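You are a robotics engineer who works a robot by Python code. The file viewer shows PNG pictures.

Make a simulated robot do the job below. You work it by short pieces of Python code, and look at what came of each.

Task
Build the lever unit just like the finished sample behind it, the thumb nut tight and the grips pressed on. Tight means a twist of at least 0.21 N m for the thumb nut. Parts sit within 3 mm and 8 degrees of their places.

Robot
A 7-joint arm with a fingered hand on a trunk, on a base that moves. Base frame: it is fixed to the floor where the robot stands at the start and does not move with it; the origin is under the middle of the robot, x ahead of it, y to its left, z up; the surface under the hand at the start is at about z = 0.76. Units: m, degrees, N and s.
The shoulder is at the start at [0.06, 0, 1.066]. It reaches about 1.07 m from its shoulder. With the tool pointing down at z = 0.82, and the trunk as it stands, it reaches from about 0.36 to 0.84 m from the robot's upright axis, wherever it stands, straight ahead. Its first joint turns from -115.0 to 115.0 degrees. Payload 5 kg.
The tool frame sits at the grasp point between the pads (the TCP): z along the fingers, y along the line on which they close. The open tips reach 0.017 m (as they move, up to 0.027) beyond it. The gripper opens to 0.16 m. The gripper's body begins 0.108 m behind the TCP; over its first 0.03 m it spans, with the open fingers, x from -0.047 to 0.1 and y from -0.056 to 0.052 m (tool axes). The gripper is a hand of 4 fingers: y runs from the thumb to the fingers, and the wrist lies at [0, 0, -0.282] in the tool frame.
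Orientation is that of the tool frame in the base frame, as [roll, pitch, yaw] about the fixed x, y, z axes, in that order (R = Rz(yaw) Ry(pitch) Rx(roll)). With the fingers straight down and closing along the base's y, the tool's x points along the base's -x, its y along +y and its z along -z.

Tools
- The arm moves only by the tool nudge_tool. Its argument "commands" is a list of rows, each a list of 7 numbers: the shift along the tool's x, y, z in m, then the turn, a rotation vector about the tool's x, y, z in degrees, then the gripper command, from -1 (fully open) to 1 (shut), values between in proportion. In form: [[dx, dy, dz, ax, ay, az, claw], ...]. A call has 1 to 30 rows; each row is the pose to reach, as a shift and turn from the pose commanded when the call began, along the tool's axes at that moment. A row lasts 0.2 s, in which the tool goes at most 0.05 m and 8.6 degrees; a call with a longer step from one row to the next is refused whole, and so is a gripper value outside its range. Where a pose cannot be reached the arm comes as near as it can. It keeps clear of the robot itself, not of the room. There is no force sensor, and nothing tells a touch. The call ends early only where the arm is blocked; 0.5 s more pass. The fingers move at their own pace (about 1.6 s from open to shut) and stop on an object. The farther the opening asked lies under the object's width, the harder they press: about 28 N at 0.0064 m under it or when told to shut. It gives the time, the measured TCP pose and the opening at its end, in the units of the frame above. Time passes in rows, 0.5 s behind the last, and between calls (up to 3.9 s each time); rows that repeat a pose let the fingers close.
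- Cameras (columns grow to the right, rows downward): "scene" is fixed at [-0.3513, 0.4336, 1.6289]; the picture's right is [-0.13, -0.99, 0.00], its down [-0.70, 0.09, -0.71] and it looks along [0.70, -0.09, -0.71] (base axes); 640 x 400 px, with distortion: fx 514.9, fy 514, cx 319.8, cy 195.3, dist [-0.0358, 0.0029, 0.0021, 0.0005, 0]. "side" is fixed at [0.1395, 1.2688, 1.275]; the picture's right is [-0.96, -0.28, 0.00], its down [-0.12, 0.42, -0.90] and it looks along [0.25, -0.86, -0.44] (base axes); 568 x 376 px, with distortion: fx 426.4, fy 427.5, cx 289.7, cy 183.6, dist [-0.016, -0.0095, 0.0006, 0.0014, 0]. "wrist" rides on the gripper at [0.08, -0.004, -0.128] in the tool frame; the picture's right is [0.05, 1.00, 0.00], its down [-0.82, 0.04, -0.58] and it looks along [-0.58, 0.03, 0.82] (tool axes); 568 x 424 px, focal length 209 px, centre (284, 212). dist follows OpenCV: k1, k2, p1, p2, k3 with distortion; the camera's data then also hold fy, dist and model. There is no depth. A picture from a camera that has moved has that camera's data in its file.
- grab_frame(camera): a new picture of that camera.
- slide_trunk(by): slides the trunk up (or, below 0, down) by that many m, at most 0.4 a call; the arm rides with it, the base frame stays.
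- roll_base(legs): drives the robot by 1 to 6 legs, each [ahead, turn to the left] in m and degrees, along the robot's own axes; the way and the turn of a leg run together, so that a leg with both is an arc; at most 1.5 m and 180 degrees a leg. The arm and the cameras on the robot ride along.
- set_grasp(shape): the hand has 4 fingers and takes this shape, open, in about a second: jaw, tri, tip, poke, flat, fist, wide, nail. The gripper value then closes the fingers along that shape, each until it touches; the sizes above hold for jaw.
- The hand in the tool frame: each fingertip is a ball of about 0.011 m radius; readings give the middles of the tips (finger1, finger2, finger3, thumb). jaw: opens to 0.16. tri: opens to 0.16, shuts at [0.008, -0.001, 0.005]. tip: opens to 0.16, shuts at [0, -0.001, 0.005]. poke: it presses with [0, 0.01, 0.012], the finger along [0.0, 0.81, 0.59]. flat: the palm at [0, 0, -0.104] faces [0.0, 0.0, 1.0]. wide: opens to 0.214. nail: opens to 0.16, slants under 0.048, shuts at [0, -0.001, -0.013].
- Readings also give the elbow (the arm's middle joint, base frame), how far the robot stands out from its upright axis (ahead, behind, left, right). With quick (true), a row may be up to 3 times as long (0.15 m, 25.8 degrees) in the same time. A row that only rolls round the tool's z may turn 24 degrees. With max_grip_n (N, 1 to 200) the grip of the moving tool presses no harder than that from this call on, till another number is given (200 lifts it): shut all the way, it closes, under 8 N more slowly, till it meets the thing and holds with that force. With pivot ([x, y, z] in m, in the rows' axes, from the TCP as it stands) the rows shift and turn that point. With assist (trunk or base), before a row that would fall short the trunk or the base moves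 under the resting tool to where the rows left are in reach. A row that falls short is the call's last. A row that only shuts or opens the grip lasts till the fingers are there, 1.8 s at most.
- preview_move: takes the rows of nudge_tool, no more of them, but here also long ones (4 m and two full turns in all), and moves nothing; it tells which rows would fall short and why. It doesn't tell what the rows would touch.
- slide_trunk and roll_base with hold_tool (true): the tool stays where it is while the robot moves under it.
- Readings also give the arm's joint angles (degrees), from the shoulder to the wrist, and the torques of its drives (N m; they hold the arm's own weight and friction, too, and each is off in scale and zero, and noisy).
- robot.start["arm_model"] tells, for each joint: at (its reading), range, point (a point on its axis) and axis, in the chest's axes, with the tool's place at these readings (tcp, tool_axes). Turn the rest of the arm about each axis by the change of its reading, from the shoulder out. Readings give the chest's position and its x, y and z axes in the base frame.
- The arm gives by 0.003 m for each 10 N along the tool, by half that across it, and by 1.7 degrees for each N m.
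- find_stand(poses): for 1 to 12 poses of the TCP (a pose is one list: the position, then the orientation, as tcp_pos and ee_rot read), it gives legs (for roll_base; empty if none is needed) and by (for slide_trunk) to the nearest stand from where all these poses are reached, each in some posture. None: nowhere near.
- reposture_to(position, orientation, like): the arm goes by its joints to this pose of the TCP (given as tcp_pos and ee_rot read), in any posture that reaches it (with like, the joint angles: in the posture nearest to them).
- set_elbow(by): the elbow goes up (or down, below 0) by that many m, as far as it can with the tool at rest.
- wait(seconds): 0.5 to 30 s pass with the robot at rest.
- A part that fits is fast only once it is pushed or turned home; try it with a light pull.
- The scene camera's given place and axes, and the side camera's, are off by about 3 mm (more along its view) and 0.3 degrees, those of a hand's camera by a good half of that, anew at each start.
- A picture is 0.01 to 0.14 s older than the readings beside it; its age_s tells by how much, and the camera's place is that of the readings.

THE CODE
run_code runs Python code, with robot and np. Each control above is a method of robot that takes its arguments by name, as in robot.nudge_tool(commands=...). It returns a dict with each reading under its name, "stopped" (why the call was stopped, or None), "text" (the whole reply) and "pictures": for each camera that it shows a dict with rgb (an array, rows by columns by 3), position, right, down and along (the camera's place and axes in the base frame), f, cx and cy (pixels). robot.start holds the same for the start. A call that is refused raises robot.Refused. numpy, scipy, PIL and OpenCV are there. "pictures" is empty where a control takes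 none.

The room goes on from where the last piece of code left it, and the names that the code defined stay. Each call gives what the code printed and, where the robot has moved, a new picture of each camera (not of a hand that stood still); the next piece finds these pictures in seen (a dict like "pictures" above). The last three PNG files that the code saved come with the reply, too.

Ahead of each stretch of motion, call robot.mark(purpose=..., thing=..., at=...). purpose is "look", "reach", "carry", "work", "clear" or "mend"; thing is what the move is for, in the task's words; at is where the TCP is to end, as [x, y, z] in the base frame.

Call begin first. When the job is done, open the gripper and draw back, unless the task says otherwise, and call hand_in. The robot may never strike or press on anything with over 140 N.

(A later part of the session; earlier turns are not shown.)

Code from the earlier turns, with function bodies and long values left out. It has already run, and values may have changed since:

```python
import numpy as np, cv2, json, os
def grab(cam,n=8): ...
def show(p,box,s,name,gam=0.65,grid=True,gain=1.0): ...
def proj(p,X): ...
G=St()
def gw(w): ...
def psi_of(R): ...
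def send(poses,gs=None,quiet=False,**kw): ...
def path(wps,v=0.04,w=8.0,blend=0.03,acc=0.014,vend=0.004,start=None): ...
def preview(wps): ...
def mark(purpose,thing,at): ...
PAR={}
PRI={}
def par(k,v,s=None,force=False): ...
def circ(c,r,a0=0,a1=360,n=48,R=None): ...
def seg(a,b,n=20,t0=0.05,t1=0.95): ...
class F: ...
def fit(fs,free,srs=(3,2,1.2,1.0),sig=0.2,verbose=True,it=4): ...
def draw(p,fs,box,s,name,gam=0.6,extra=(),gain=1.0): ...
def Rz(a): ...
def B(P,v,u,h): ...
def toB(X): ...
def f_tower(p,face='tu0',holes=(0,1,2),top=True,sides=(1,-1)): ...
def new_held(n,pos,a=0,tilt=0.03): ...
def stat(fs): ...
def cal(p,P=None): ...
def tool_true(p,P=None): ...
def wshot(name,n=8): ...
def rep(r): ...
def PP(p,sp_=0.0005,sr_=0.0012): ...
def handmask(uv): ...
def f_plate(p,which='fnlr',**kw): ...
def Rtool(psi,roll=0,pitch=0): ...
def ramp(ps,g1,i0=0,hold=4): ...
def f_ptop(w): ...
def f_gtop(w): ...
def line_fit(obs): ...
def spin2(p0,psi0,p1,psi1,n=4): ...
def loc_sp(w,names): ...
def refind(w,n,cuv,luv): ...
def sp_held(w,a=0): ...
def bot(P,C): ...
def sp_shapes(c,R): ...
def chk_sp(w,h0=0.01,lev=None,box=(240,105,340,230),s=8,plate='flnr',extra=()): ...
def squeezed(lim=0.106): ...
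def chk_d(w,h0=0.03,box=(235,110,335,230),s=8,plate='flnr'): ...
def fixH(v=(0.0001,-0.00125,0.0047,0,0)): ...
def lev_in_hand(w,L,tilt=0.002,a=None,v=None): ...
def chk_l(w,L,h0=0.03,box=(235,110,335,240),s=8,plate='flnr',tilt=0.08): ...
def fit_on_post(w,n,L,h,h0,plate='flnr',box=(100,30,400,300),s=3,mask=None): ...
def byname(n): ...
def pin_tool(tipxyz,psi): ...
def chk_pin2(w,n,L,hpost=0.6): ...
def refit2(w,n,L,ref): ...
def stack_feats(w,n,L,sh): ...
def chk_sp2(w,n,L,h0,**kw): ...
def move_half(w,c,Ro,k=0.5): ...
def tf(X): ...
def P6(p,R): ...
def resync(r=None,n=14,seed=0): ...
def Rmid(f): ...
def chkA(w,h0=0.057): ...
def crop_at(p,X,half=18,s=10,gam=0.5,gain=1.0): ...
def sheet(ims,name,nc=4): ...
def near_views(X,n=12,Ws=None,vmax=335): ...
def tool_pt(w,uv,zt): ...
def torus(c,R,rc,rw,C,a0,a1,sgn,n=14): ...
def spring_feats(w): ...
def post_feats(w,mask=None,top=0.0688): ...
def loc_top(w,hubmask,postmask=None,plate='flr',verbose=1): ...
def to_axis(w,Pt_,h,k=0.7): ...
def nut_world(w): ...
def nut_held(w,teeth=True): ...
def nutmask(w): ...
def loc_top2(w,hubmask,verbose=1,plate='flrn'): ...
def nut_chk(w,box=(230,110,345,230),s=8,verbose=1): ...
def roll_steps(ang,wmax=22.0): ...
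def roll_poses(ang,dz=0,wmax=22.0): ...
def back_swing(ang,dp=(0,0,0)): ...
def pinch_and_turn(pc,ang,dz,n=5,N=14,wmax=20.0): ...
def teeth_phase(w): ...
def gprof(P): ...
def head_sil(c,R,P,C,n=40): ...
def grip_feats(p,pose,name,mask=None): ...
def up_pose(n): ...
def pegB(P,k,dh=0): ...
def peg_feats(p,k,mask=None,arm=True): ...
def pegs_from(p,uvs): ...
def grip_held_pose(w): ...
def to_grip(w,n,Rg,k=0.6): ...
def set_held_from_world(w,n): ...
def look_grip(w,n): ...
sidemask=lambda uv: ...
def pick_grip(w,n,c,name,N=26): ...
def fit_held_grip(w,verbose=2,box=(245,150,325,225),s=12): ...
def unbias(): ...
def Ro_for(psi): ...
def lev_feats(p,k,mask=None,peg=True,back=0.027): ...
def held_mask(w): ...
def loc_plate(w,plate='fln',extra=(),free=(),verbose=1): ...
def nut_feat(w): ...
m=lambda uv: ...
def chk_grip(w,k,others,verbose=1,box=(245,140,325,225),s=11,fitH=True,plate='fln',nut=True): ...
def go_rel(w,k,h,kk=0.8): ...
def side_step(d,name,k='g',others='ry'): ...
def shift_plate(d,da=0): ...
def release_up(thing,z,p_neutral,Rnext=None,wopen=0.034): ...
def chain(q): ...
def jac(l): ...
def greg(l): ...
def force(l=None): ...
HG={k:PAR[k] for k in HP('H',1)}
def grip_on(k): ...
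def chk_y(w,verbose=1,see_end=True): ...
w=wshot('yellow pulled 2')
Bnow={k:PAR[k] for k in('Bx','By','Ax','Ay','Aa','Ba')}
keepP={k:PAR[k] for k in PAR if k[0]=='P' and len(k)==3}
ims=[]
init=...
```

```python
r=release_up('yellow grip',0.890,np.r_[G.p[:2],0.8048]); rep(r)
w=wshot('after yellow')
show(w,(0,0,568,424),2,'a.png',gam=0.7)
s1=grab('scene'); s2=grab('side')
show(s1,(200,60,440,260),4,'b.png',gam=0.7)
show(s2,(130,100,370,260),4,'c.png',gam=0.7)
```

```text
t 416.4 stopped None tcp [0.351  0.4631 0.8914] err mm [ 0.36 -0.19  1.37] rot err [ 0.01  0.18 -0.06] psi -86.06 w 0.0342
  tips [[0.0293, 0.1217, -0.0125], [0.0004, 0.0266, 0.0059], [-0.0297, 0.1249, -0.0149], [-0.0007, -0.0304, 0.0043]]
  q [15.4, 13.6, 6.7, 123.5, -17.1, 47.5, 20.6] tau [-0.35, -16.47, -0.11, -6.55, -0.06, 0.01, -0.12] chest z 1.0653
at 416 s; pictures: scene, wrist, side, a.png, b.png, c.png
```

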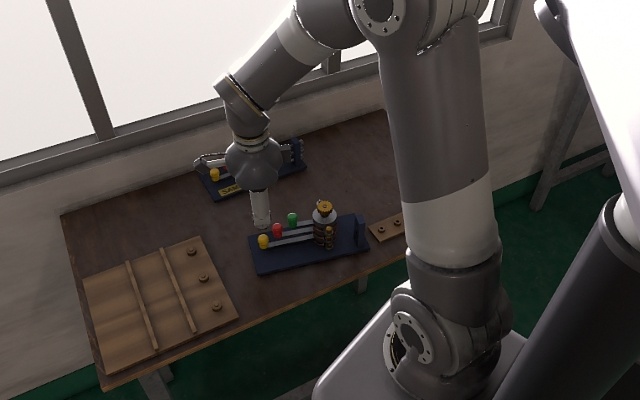

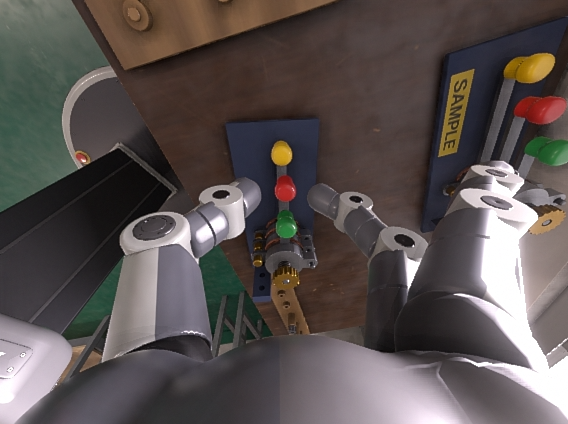

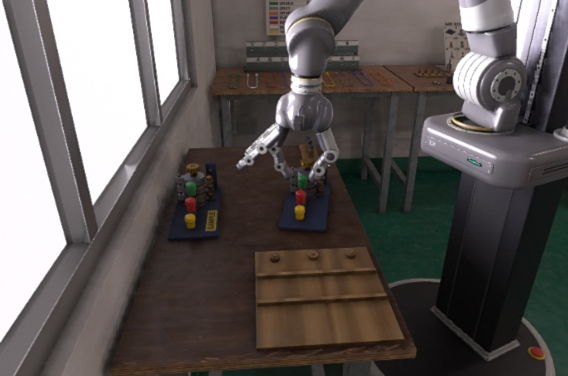

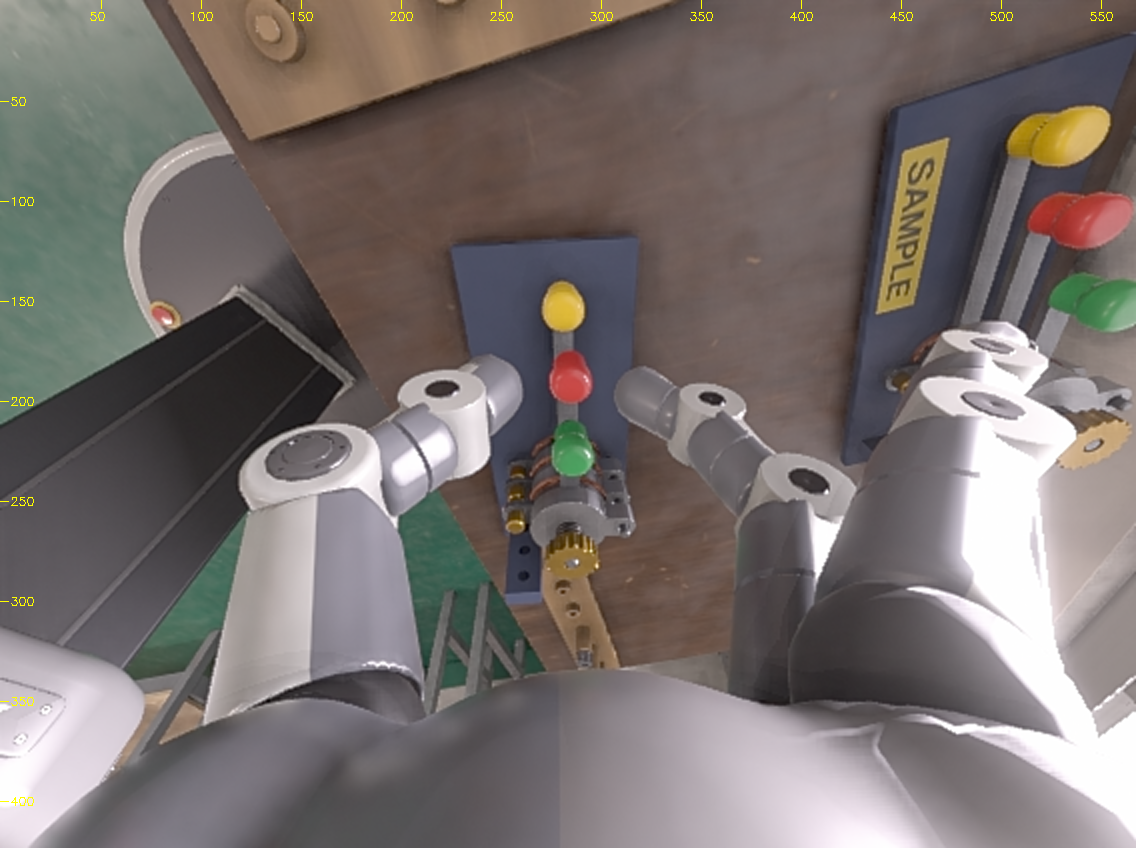

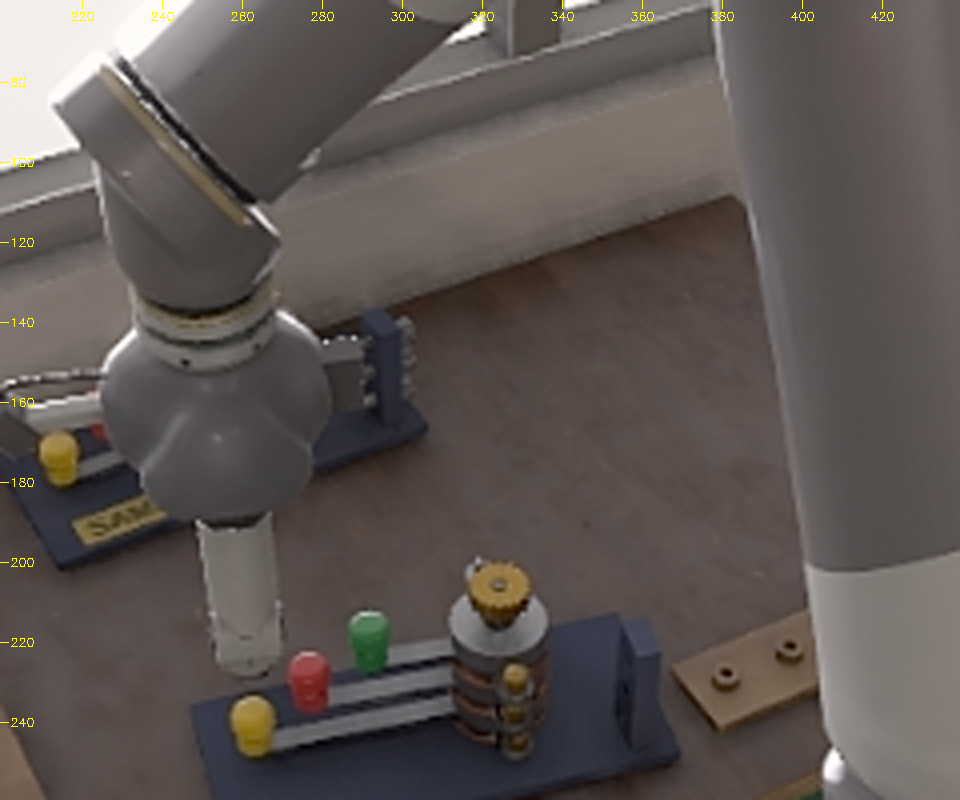

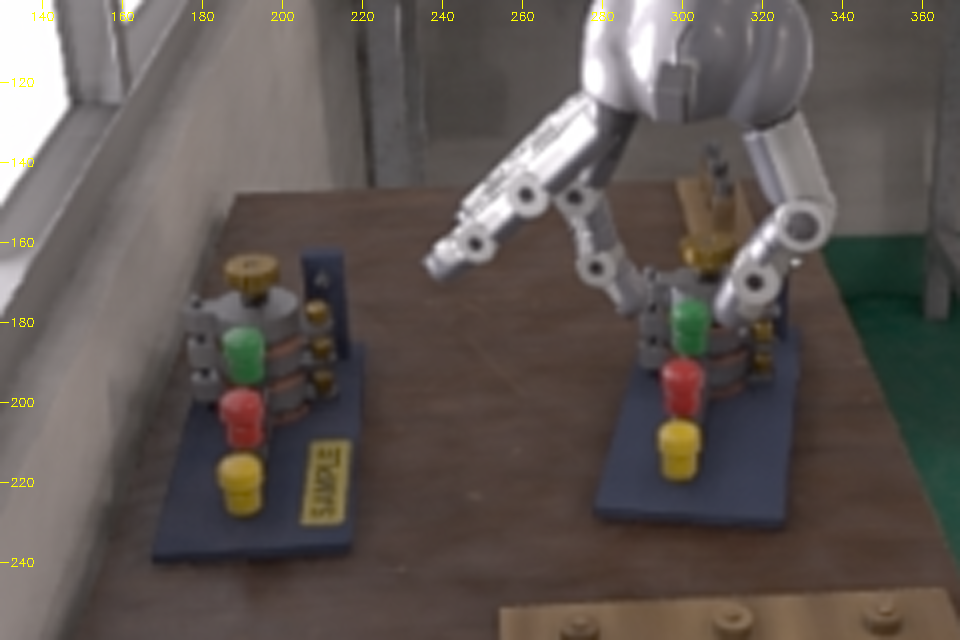

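```python
import copy
w=byname('after yellow') if callable(byname) else None
PAR_bak=dict(PAR)
def meas_grips(w,which='gry',plate='fn',ptop=True,verbose=1,mask=handmask,box=(215,105,335,305),s=5,name='a.png',tower=True):
    ks=PP(w,0.0015,0.0012); PRI[w['name']+'_dz']=(0,0.0007)
    g=f_plate(w,plate)
    if ptop: g+=[F(w,lambda P,C:seg(B(P,-P['v0'],P['u1'],0),B(P,P['v1'],P['u1'],0),20),name='pltop',pol=0)]
    for f in g: f.mask=mask; f.w=0.5
    g+=nut_feat(w)
    for k in which:
        g+=grip_feats(w,grip_on(k),k)[2:]
        PRI['P'+k+'v']=(PAR['P'+k+'v'],0.003)
    if tower: g+=f_tower(w,holes=(1,2),top=False,sides=())
    fit(g,ks+['P'+k+'v' for k in which],srs=(2,1.5,1.2,1),verbose=verbose); stat(g)
    draw(w,g,box,s,name); print('true-cmd',(tool_true(w)[0]-w['cp'])*1e3)
    print({k:(round(PAR['P'+k+'v']*1e3,2),round(-np.degrees(PAR['P'+k+'v']/PAR['P'+k+'u']),2)) for k in which})
    return g
g=meas_grips(w,mask=lambda uv:(uv[:,1]<176)|((uv[:,0]>300)&(uv[:,1]>208)&(uv[:,1]<226))|((uv[:,0]<270)&(uv[:,1]>220)&(uv[:,1]<262)))
```

```text
after yellow_dx=-1.10±0.17  after yellow_dy=-0.15±0.09  after yellow_dz=-1.59±0.15  after yellow_rx=-1.52±0.67  after yellow_ry=-0.07±1.04  after yellow_rz=-4.93±0.79  Pgv=3.04±0.13  Prv=4.17±0.14  Pyv=2.30±0.15
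after yellow/plf n15 0.31(0.29); after yellow/pln n26 0.42(0.10); after yellow/pltop n20 0.26(-0.12); after yellow/nutbore n16 0.42(0.23); after yellow/ghead n26 0.16(0.11); after yellow/rhead n25 0.17(0.17); after yellow/yhead n26 0.10(0.01); after yellow/th1 n16 0.09(-0.06); after yellow/th2 n16 0.11(-0.08)
true-cmd [-0.7426 -0.3423 -0.2168]
{'g': (np.float64(3.04), np.float64(-2.57)), 'r': (np.float64(4.17), np.float64(-2.39)), 'y': (np.float64(2.3), np.float64(-1.0))}
at 416 s; pictures: a.png
```

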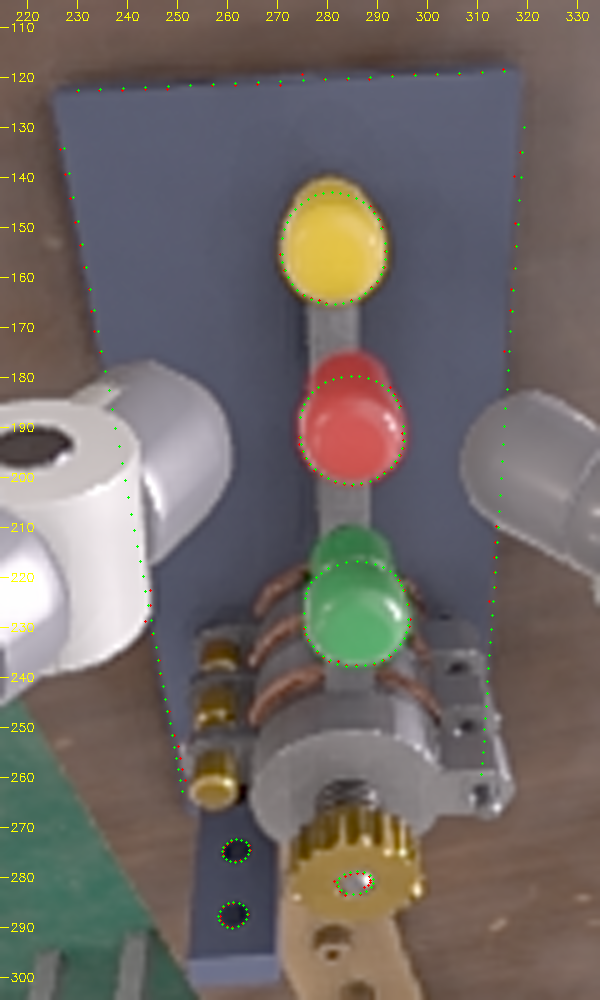

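```python
for n in ['nut back 3','nut stroke 4c','nut back 4','nut stroke 5a','nut stroke 5b','nut stroke 5c','nut stroke 5d','nut stroke 5e','yellow pressed','red pressed 2','green pressed 2']:
    w=byname(n); R=w['cR']
    print(n,w['cp'].round(4),(toB(w['cp'])*1e3).round(1),'psi',round(psi_of(R),1),'z',R[:,2].round(3),'tips',(w['tips'][[1,3]]*1e3).round(1).tolist(), np.round(w['r']['joint angles'],1) if 'joint angles' in w['r'] else '')
ims=[show(byname(n),(200,100,380,280),3,None) for n in['nut back 4','nut stroke 5a','nut stroke 5c','nut stroke 5e']]
sheet(ims,'a.png',2)
```

```text
nut back 3 [0.37   0.3327 0.8692] [ 2.1  0.2 98.9] psi 84.0 z [-0.  0. -1.] tips [[0.1, 30.1, 6.5], [-0.1, -32.9, 3.9]] 
nut stroke 4c [0.37   0.3329 0.8679] [ 2.1  0.5 97.6] psi 110.0 z [-0. -0. -1.] tips [[-0.3, 24.2, 6.3], [-0.2, -24.9, 3.9]] 
nut back 4 [0.37   0.3329 0.8679] [ 2.1  0.5 97.6] psi 84.0 z [-0.  0. -1.] tips [[0.4, 31.4, 6.6], [-0.1, -32.3, 4.4]] 
nut stroke 5a [0.37   0.3329 0.8676] [ 2.1  0.4 97.3] psi -16.0 z [ 0.  0. -1.] tips [[0.3, 23.7, 5.6], [0.2, -24.0, 3.3]] 
nut stroke 5b [0.37   0.3329 0.8675] [ 2.1  0.4 97.2] psi -66.0 z [ 0.  0. -1.] tips [[0.3, 23.7, 5.6], [-0.7, -25.6, 3.8]] 
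nut stroke 5c [0.37   0.3329 0.8675] [ 2.1  0.4 97.2] psi -81.0 z [ 0.  0. -1.] tips [[0.3, 23.7, 5.6], [-0.7, -25.6, 3.8]] 
nut stroke 5d [0.37   0.3329 0.8674] [ 2.1  0.4 97.1] psi -116.0 z [ 0. -0. -1.] tips [[-0.1, 23.5, 6.3], [-0.1, -24.8, 4.1]] 
nut stroke 5e [0.3697 0.3321 0.8674] [ 1.7 -0.2 97.1] psi -129.0 z [ 0. -0. -1.] tips [[-0.1, 23.5, 6.3], [-0.1, -24.8, 4.1]] 
yellow pressed [0.3506 0.4633 0.7921] [  2.2 132.3  21.8] psi -86.0 z [ 0.051 -0.002 -0.999] tips [[0.3, 18.8, 4.5], [0.0, -18.9, 3.4]] 
red pressed 2 [0.3578 0.4323 0.812 ] [  4.7 100.6  41.7] psi -90.0 z [ 0.059 -0.005 -0.998] tips [[0.2, 17.3, 5.1], [-0.4, -21.1, 1.9]] 
green pressed 2 [0.3602 0.3993 0.837 ] [ 2.2 67.6 66.7] psi -98.1 z [ 0.051 -0.004 -0.999] tips [[0.3, 19.0, 5.7], [0.3, -19.4, 3.6]] 
at 416 s; pictures: a.png
```

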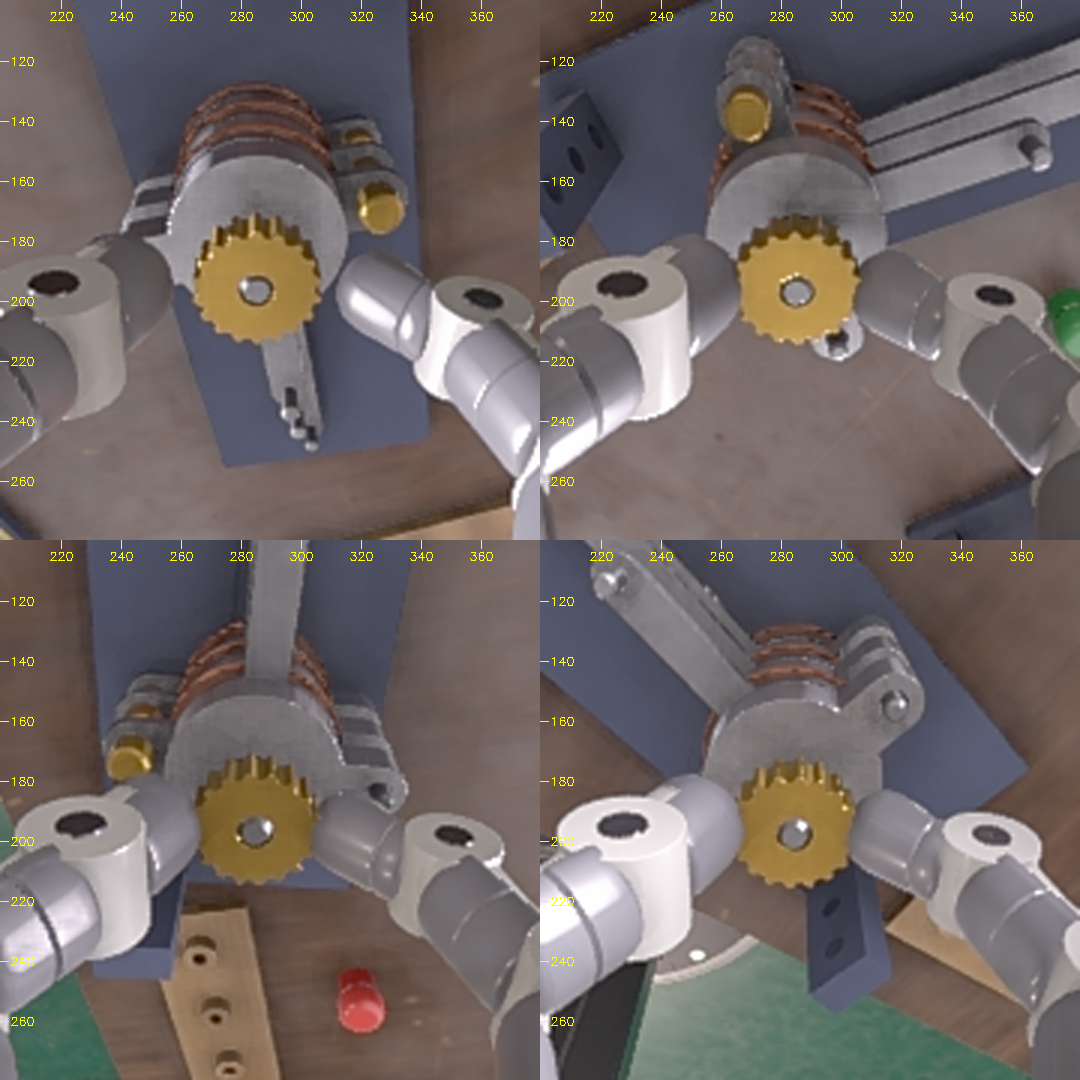

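```python
for k,v_ in zip('gry',(0.0034,0.0046,0.0026)): PAR['P'+k+'v']=v_
pn=B(PAR,0.0,0.0,0.0972); R1=Rtool(-191)
mark('mend','thumb nut',pn)
Rm=Rtool(-150)
ps=path([(B(PAR,0,0.05,0.126),Rm),(pn+[0,0,0.027],R1),(pn,R1,0.012)],v=0.03,blend=0.012)
print(len(ps), [ (toB(p)*1e3).round(0).tolist()+[round(psi_of(R))] for p,R in ps])
pr=preview([ps[len(ps)//2],ps[-1]])
```

```text
17 [[2.0, 128.0, 120.0, -89], [2.0, 120.0, 121.0, -96], [2.0, 110.0, 121.0, -104], [1.0, 100.0, 122.0, -111], [1.0, 90.0, 123.0, -119], [1.0, 80.0, 124.0, -126], [1.0, 70.0, 124.0, -134], [0.0, 61.0, 125.0, -142], [0.0, 51.0, 126.0, -149], [-0.0, 41.0, 126.0, -157], [0.0, 32.0, 125.0, -165], [0.0, 23.0, 125.0, -172], [0.0, 13.0, 125.0, 180], [0.0, 5.0, 124.0, 173], [-0.0, 0.0, 118.0, 169], [-0.0, -0.0, 106.0, 169], [0.0, 0.0, 97.0, 169]]
every row is in reach
fingertips at the last pose, as now bent (base frame): [[0.374, 0.206, 0.881], [0.363, 0.305, 0.862], [0.315, 0.215, 0.883], [0.374, 0.361, 0.864]]
at 416 s; pictures: scene, wrist, side
```

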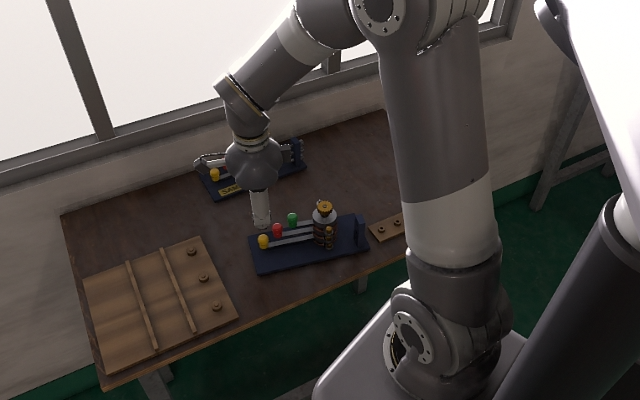

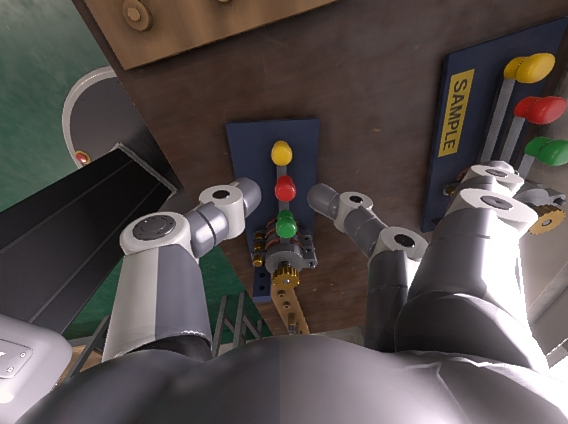

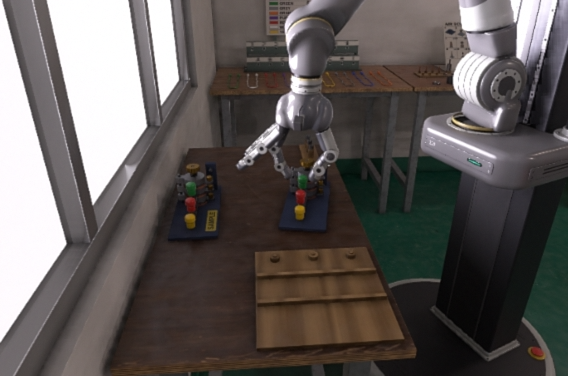

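```python
r=send(ps,ramp(ps,gw(0.044),0,8))
w=wshot('nut again')
print(force())
new_held('H',[0,0,0.0036],0,0.002)
g=nut_chk(w)
print(teeth_phase(w))
```

```text
t 420.3 stopped None tcp [0.3667 0.3309 0.8669] err mm [-1.27 -1.25 -0.55] rot err [-0.05  0.16  0.11] psi 169.11 w 0.0424
  tips [[0.0293, 0.1217, -0.0125], [0.0016, 0.0326, 0.0055], [-0.0297, 0.1249, -0.0149], [-0.0005, -0.0342, 0.0044]]
  q [15.0, 13.5, -13.8, 128.7, -6.5, 44.6, 99.3] tau [-0.47, -15.17, -0.6, -5.52, -0.04, 0.09, -0.06] chest z 1.0653
(array([ 0.1,  0.2, -2.1]), array([0.4, 0.4, 1.3]))
Hx=-0.12±0.52  Hy=-2.12±0.08  Hz=4.37±0.86
nut again_dx=0.25±0.10  nut again_dy=-0.63±0.07  nut again_dz=0.83±0.31  nut again_rx=-0.68±0.97  nut again_ry=-1.02±1.06  nut again_rz=1.21±1.07
nut again/plf n31 0.53(0.51); nut again/pll n10 0.57(0.50); nut again/plr n17 0.16(0.14); nut again/pln n0 0.00(0.00); nut again/ttoptu0 n0 0.00(0.00); nut again/ttoptu1 n0 0.00(0.00); nut again/ttopv1 n0 0.00(0.00); nut again/ttopv-1 n0 0.00(0.00); nut again/Ahub n16 0.14(-0.01); nut again/Alug n12 0.61(-0.01)
true-cmd [-1.0262 -1.8735  0.2762]
nut top [-0.71  0.33 93.1 ] bottom [-0.75  0.31 77.1 ]
[14.9 17.7]
at 420 s; pictures: scene, wrist, side, a.png
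```

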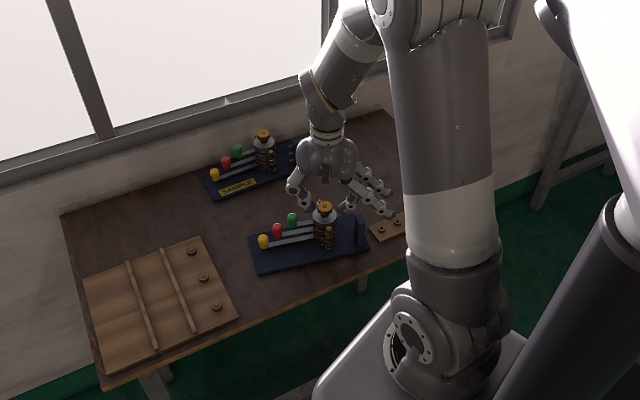

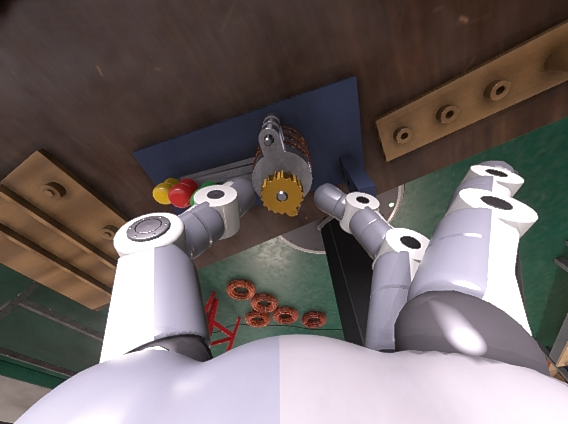

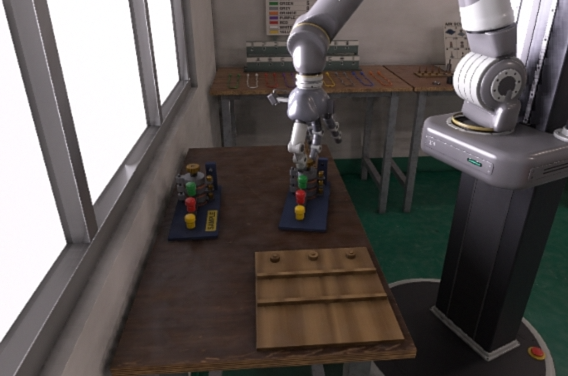

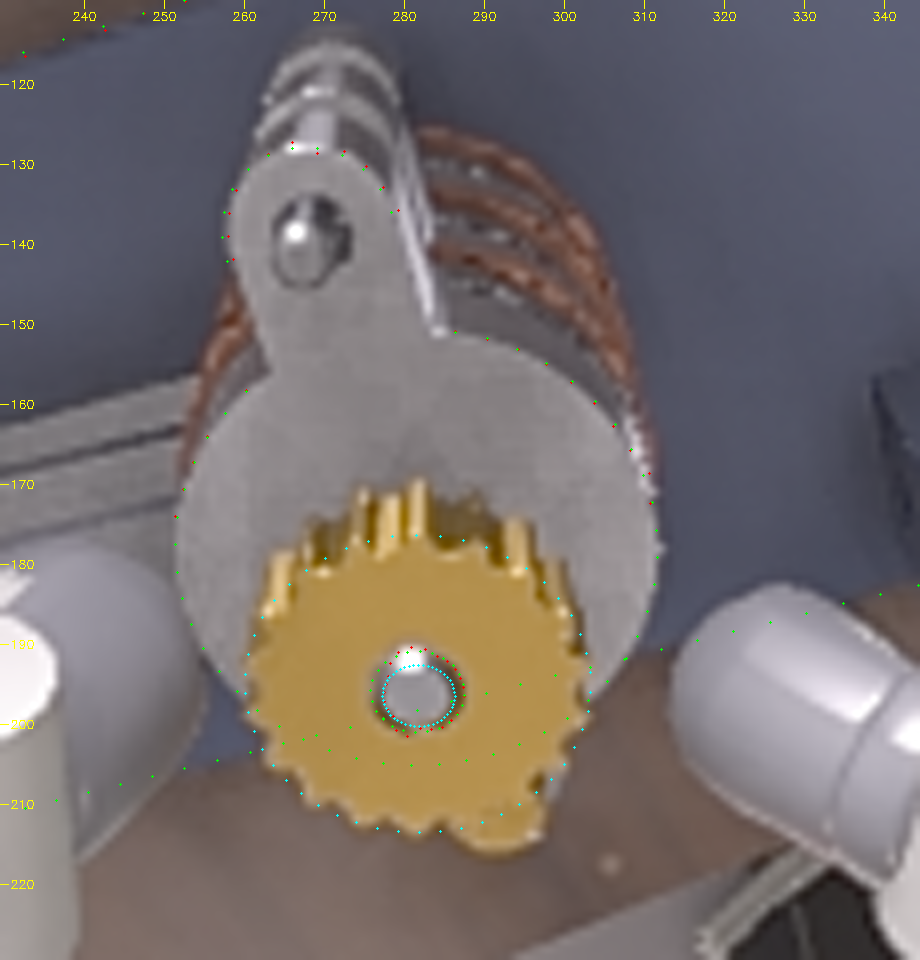

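```python
pc=G.p+[0.0005,0.0010,0.0002]
mark('mend','thumb nut',pc)
r=pinch_and_turn(pc,105,0.0003,n=9,N=28,wmax=14)
w=wshot('nut eased')
print(force())
new_held('H',[0,0,0.0036],0,0.002)
g=nut_chk(w,box=(225,60,345,230),s=6)
print(teeth_phase(w))
```

```text
t 424.3 stopped None tcp [0.368  0.3314 0.8666] err mm [-0.51 -1.68 -1.36] rot err [-0.02 -0.07  0.25] psi -85.75 w 0.0258
  tips [[0.03, 0.1028, 0.0024], [0.0, 0.0227, 0.0062], [-0.0298, 0.098, 0.0042], [-0.0004, -0.0251, 0.0041]]
  q [32.3, 13.3, 4.9, 128.6, -13.4, 44.3, 0.6] tau [-0.62, -17.76, 0.55, -6.28, 0.18, -0.12, -0.13] chest z 1.0653
(array([0.4, 0.8, 2. ]), array([0.4, 0.4, 1.3]))
Hx=-0.18±0.46  Hy=0.20±0.06  Hz=3.71±0.77
nut eased_dx=0.39±0.07  nut eased_dy=-0.33±0.11  nut eased_dz=-0.20±0.32  nut eased_rx=-0.01±1.19  nut eased_ry=-0.75±1.04  nut eased_rz=-1.20±1.06
nut eased/plf n18 0.44(0.44); nut eased/pll n0 0.00(0.00); nut eased/plr n0 0.00(0.00); nut eased/pln n25 0.44(0.18); nut eased/ttoptu0 n0 0.00(0.00); nut eased/ttoptu1 n0 0.00(0.00); nut eased/ttopv1 n0 0.00(0.00); nut eased/ttopv-1 n0 0.00(0.00); nut eased/Ahub n18 0.12(-0.00); nut eased/Alug n6 0.18(-0.02)
true-cmd [-0.1187 -2.0087 -1.5576]
nut top [ 0.42 -1.25 92.43] bottom [ 0.45 -1.26 76.43]
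[2.7 0.1]
at 424 s; pictures: scene, wrist, side, a.png
```

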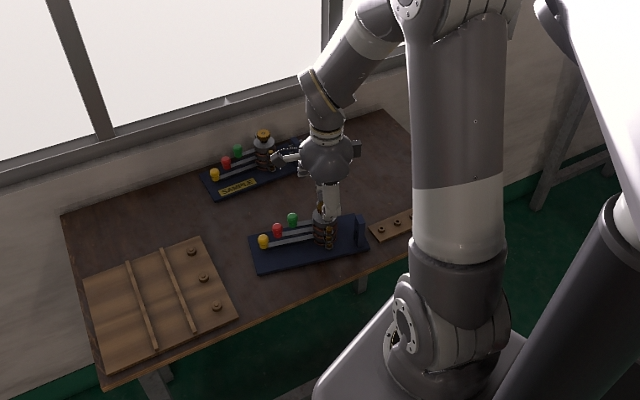

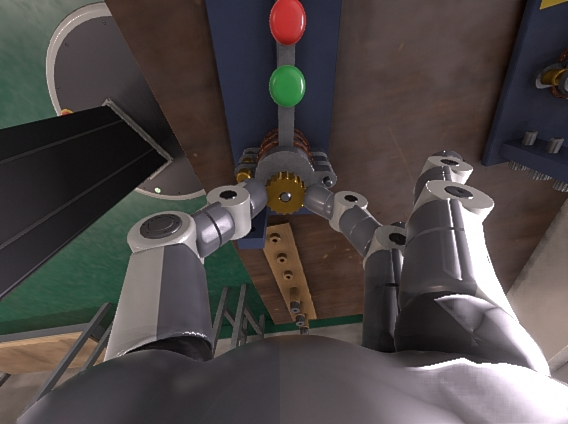

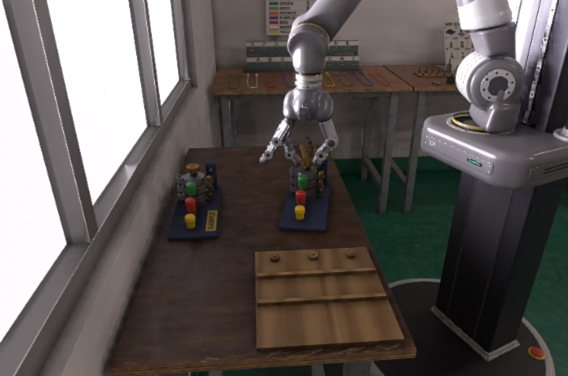

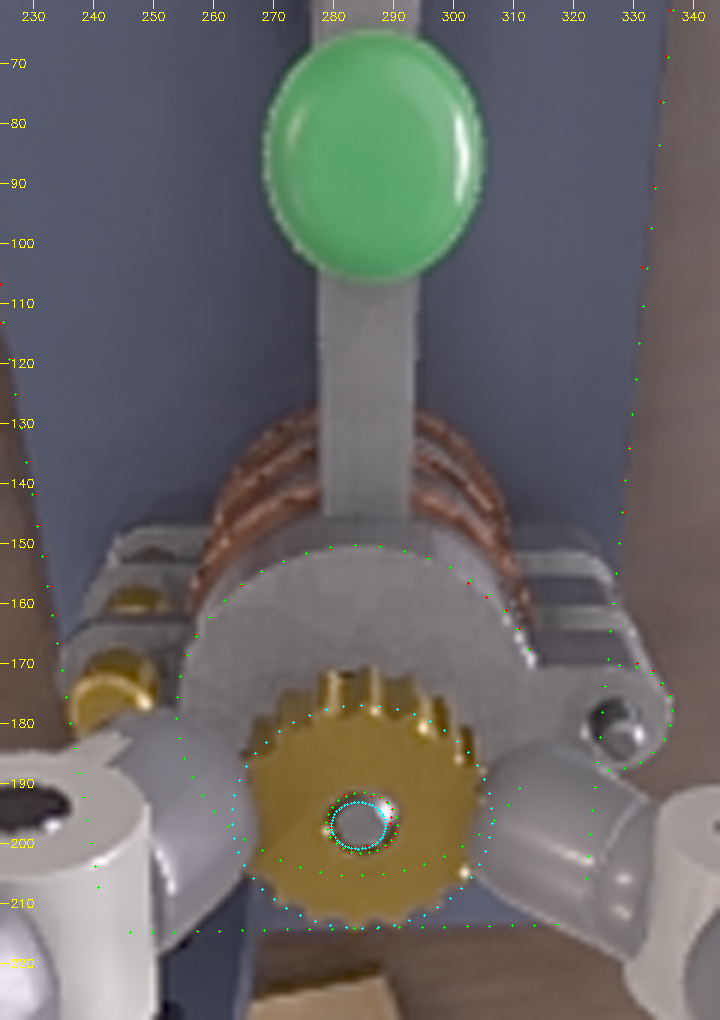

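```python
w=byname('nut eased')
def meas_top(w,which='gr',box=(195,0,355,230),s=4,name='a.png',verbose=1,mask=lambda uv:(uv[:,1]>3)&(uv[:,1]<140),extra=()):
    ks=PP(w,0.0015,0.0012); PRI[w['name']+'_dz']=(0,0.0007); PRI[w['name']+'_rz']=(0,0.005)
    g=f_plate(w,'fn')
    for f in g: f.mask=mask; f.w=0.5
    g+=nut_feat(w)+list(extra)
    for k in which:
        h=grip_feats(w,grip_on(k),k,mask=lambda uv:uv[:,1]>3)[2:]; g+=h
        PRI['P'+k+'v']=(PAR['P'+k+'v'],0.003)
    fit(g,ks+['P'+k+'v' for k in which],srs=(3,2,1.5,1.2,1),verbose=verbose); stat(g)
    draw(w,g,box,s,name); print('true-cmd',(tool_true(w)[0]-w['cp'])*1e3)
    print({k:(round(float(PAR['P'+k+'v'])*1e3,2),round(-float(np.degrees(PAR['P'+k+'v']/PAR['P'+k+'u'])),2)) for k in which})
    return g
g=meas_top(w)
```

```text
nut eased_dx=0.06±0.10  nut eased_dy=-0.34±0.04  nut eased_dz=-0.82±0.15  nut eased_rx=-0.98±0.99  nut eased_ry=-0.33±1.04  nut eased_rz=-9.85±1.76  Pgv=3.15±0.11  Prv=4.46±0.13
nut eased/plf n18 0.32(0.24); nut eased/pln n18 0.20(-0.15); nut eased/nutbore n16 0.34(0.22); nut eased/ghead n40 0.11(-0.11); nut eased/rhead n28 0.15(0.06)
true-cmd [-0.4511 -2.018  -2.1793]
{'g': (3.15, -2.66), 'r': (4.46, -2.56)}
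at 424 s; pictures: a.png
```

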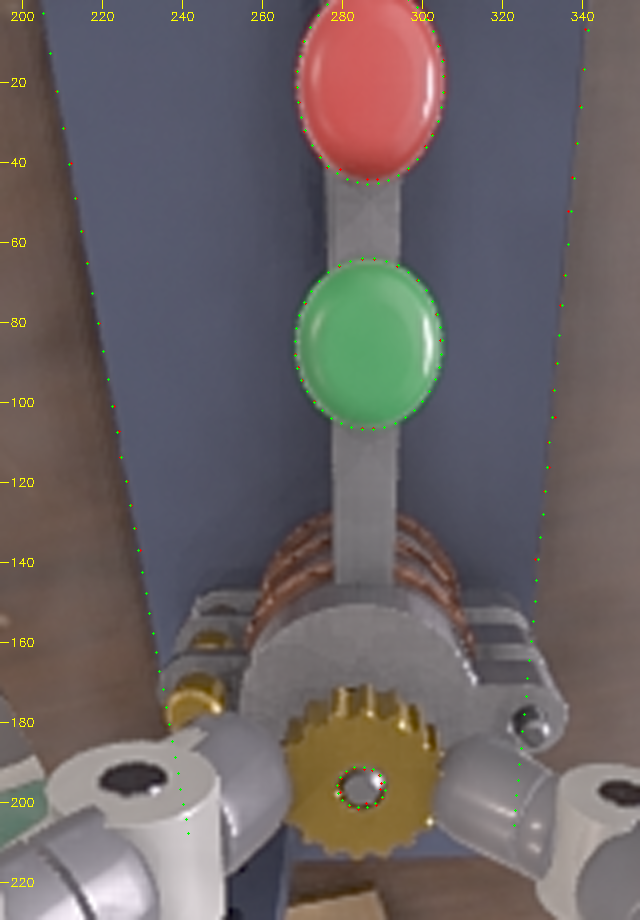

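```python
w1=byname('after yellow'); w2=byname('nut eased'); w3=byname('nut again')
fs=[];ks=[]
for w_,pl,mk in((w1,'fn',lambda uv:(uv[:,1]<176)|((uv[:,0]>300)&(uv[:,1]>208)&(uv[:,1]<226))|((uv[:,0]<270)&(uv[:,1]>220)&(uv[:,1]<262))),(w2,'fn',lambda uv:(uv[:,1]>3)&(uv[:,1]<140)),(w3,'flr',lambda uv:(uv[:,1]<172)&~((uv[:,0]>255)&(uv[:,0]<285)))):
    ks+=PP(w_,0.001,0.0015)
    g=f_plate(w_,pl)
    if w_ is w1: g+=[F(w_,lambda P,C:seg(B(P,-P['v0'],P['u1'],0),B(P,P['v1'],P['u1'],0),20),name='pltop',pol=0)]
    for f in g: f.mask=mk; f.w=0.5
    g+=nut_feat(w_); fs+=g
for k in 'gry': fs+=grip_feats(w1,grip_on(k),k)[2:]
for k in 'gr': fs+=grip_feats(w2,grip_on(k),k,mask=lambda uv:uv[:,1]>3)[2:]
fs+=f_tower(w1,holes=(1,2),top=False,sides=())
for k in('Bx','By'): PRI[k]=(PAR[k],0.003)
PRI['Ba']=(PAR['Ba'],0.03)
old={k:PAR[k] for k in('Bx','By','Ba')}
fit(fs,ks+['Bx','By','Ba','Pgv','Prv','Pyv'],srs=(2,1.5,1.2,1)); stat(fs)
print(old,np.degrees(PAR['Ba']))
draw(w3,fs,(120,60,400,230),4,'a.png'); draw(w1,fs,(215,105,335,305),5,'b.png')
```

```text
after yellow_dx=-1.59±0.58  after yellow_dy=0.14±0.57  after yellow_dz=-1.74±0.15  after yellow_rx=-2.60±0.71  after yellow_ry=0.87±1.10  after yellow_rz=0.79±1.03  nut eased_dx=0.40±0.57  nut eased_dy=0.09±0.57  nut eased_dz=-0.58±0.16  nut eased_rx=-2.12±1.13  nut eased_ry=1.60±1.02  nut eased_rz=-0.47±1.16  nut again_dx=1.20±0.58  nut again_dy=-0.27±0.57  nut again_dz=0.96±0.24  nut again_rx=-0.31±0.90  nut again_ry=-2.25±1.25  nut again_rz=-0.81±1.14  Bx=368.07±0.57  By=332.48±0.57  Ba=158.88±1.11  Pgv=3.44±0.08  Prv=4.74±0.09  Pyv=3.01±0.12
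after yellow/plf n17 0.41(0.36); after yellow/pln n26 0.17(-0.02); after yellow/pltop n19 0.22(-0.13); after yellow/nutbore n16 0.35(0.16); nut eased/plf n18 0.14(0.08); nut eased/pln n19 0.29(-0.27); nut eased/nutbore n16 0.52(0.49); nut again/plf n34 0.17(0.07); nut again/pll n4 0.43(0.43); nut again/plr n19 0.23(-0.08); nut again/nutbore n16 0.23(0.06); after yellow/ghead n26 0.15(0.07); after yellow/rhead n25 0.17(0.16); after yellow/yhead n26 0.09(0.02); nut eased/ghead n40 0.07(-0.06); nut eased/rhead n31 0.16(0.02); after yellow/th1 n16 0.06(-0.06); after yellow/th2 n16 0.11(-0.11)
{'Bx': np.float64(0.3679865846850705), 'By': np.float64(0.33210490626518785), 'Ba': np.float64(0.14830030391378599)} 9.102906177194816
at 424 s; pictures: a.png, b.png
```

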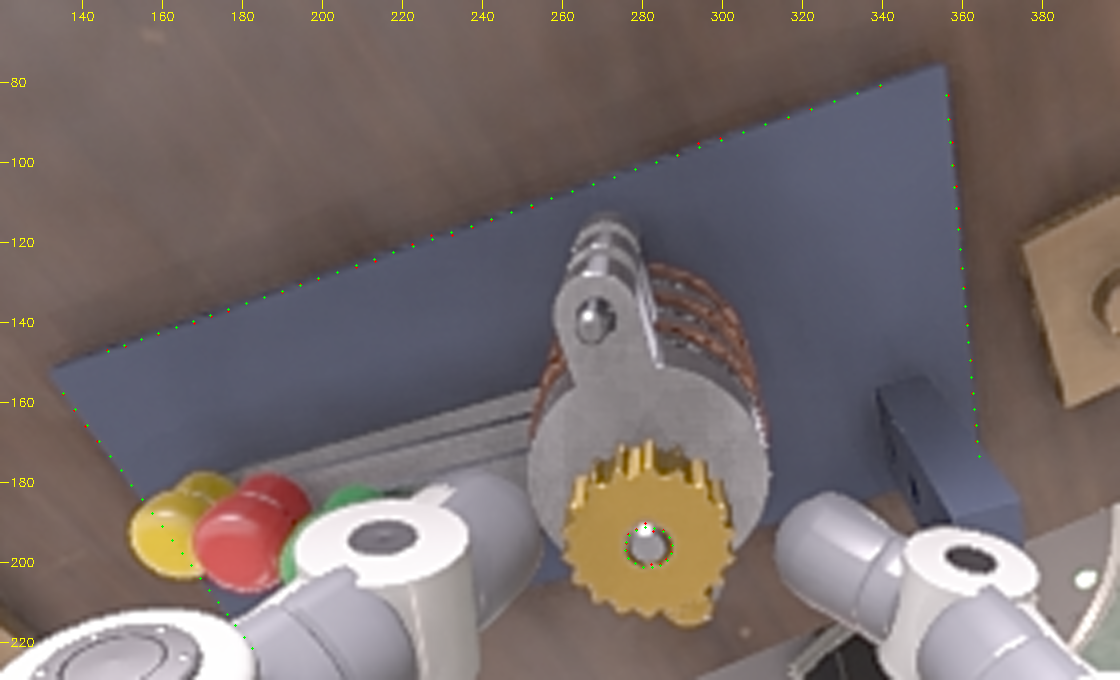

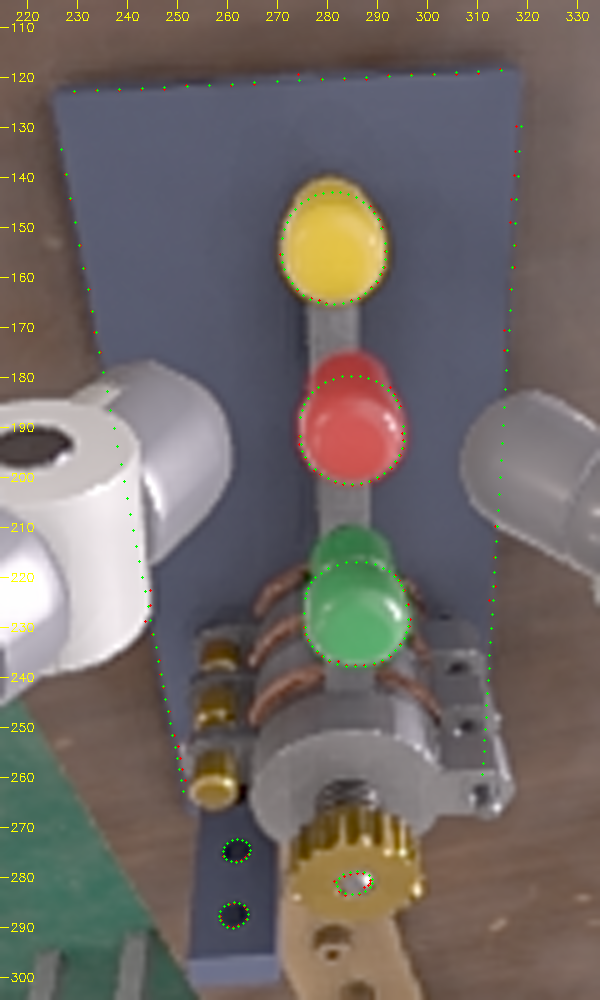

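```python
ev=Rz(PAR['Ba'])[:,0]; eu=Rz(PAR['Ba'])[:,1]
PAR['Ax'],PAR['Ay']=PAR['Bx'],PAR['By']
Ry_=Rtool(-83)
py=B(PAR,-0.0035,0.1316,0.034)
mark('mend','long lever',py)
ps=[(G.p.copy(),G.R.copy())]*3+path([(B(PAR,0.0005,0.03,0.102),Ry_),(py,Ry_)],v=0.025,blend=0.015)
n=len(ps); gs=[gw(0.036),gw(0.044),gw(0.050)]+[gw(0.052)]*(n-5)+[gw(0.046)]*2
print([(toB(p)*1e3).round(0).tolist() for p,R in ps])
r=send(ps,gs,max_grip_n=6)
w=wshot('lev y0')
mk0=lambda uv:(uv[:,1]<172)
def meas_low(w,which,mask=mk0,gmask=None,box=(200,60,370,310),s=4,name='a.png',ptop=True,nut=True):
    ks=PP(w,0.0015,0.0015); PRI[w['name']+'_dz']=(0,0.001)
    g=f_plate(w,'fn')
    if ptop: g+=[F(w,lambda P,C:seg(B(P,-P['v0'],P['u1'],0),B(P,P['v1'],P['u1'],0),20),name='pltop',pol=0)]
    for f in g: f.mask=mask; f.w=0.5
    if nut: g+=nut_feat(w)
    for k in which:
        g+=grip_feats(w,grip_on(k),k,mask=gmask)[2:]; PRI['P'+k+'v']=(PAR['P'+k+'v'],0.003)
    fit(g,ks+['P'+k+'v' for k in which],srs=(3,2,1.5,1.2,1)); stat(g)
    draw(w,g,box,s,name); tp,Rt=tool_true(w); print('tcp in plate',(toB(tp)*1e3).round(2),'true-cmd',((tp-w['cp'])*1e3).round(2))
    print({k:(round(float(PAR['P'+k+'v'])*1e3,2),round(-float(np.degrees(PAR['P'+k+'v']/PAR['P'+k+'u'])),2)) for k in which})
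    return g
g=meas_low(w,'yr',nut=False)
```

```text
[[1.0, 1.0, 98.0], [1.0, 1.0, 98.0], [1.0, 1.0, 98.0], [1.0, 11.0, 99.0], [0.0, 32.0, 99.0], [-0.0, 51.0, 88.0], [-1.0, 70.0, 75.0], [-2.0, 89.0, 63.0], [-3.0, 107.0, 50.0], [-3.0, 124.0, 39.0], [-3.0, 132.0, 34.0]]
t 428.2 stopped None tcp [0.3447 0.4618 0.8055] err mm [ 0.89 -0.08  1.27] rot err [-0.12  0.02  0.11] psi -82.89 w 0.0461
  tips [[0.0299, 0.1254, -0.0162], [0.0005, 0.0338, 0.0061], [-0.0303, 0.123, -0.0143], [0.0006, -0.0349, 0.0039]]
  q [16.4, 24.4, 7.2, 124.5, -15.2, 36.5, 21.2] tau [0.31, -19.66, 0.84, -4.16, 0.16, -0.06, -0.14] chest z 1.0652
lev y0_dx=0.35±0.25  lev y0_dy=0.44±0.11  lev y0_dz=-1.51±0.12  lev y0_rx=0.10±1.43  lev y0_ry=-0.29±1.48  lev y0_rz=-0.85±1.38  Pyv=3.49±0.25  Prv=5.25±0.27
lev y0/plf n2 0.11(0.11); lev y0/pln n1 0.86(-0.86); lev y0/pltop n20 0.34(-0.09); lev y0/yhead n28 0.08(0.08); lev y0/rhead n29 0.16(0.03)
tcp in plate [ -2.21 131.77  33.76] true-cmd [ 1.24  0.37 -0.24]
{'y': (3.49, -1.52), 'r': (5.25, -3.01)}
at 428 s; pictures: scene, wrist, side, a.png
```

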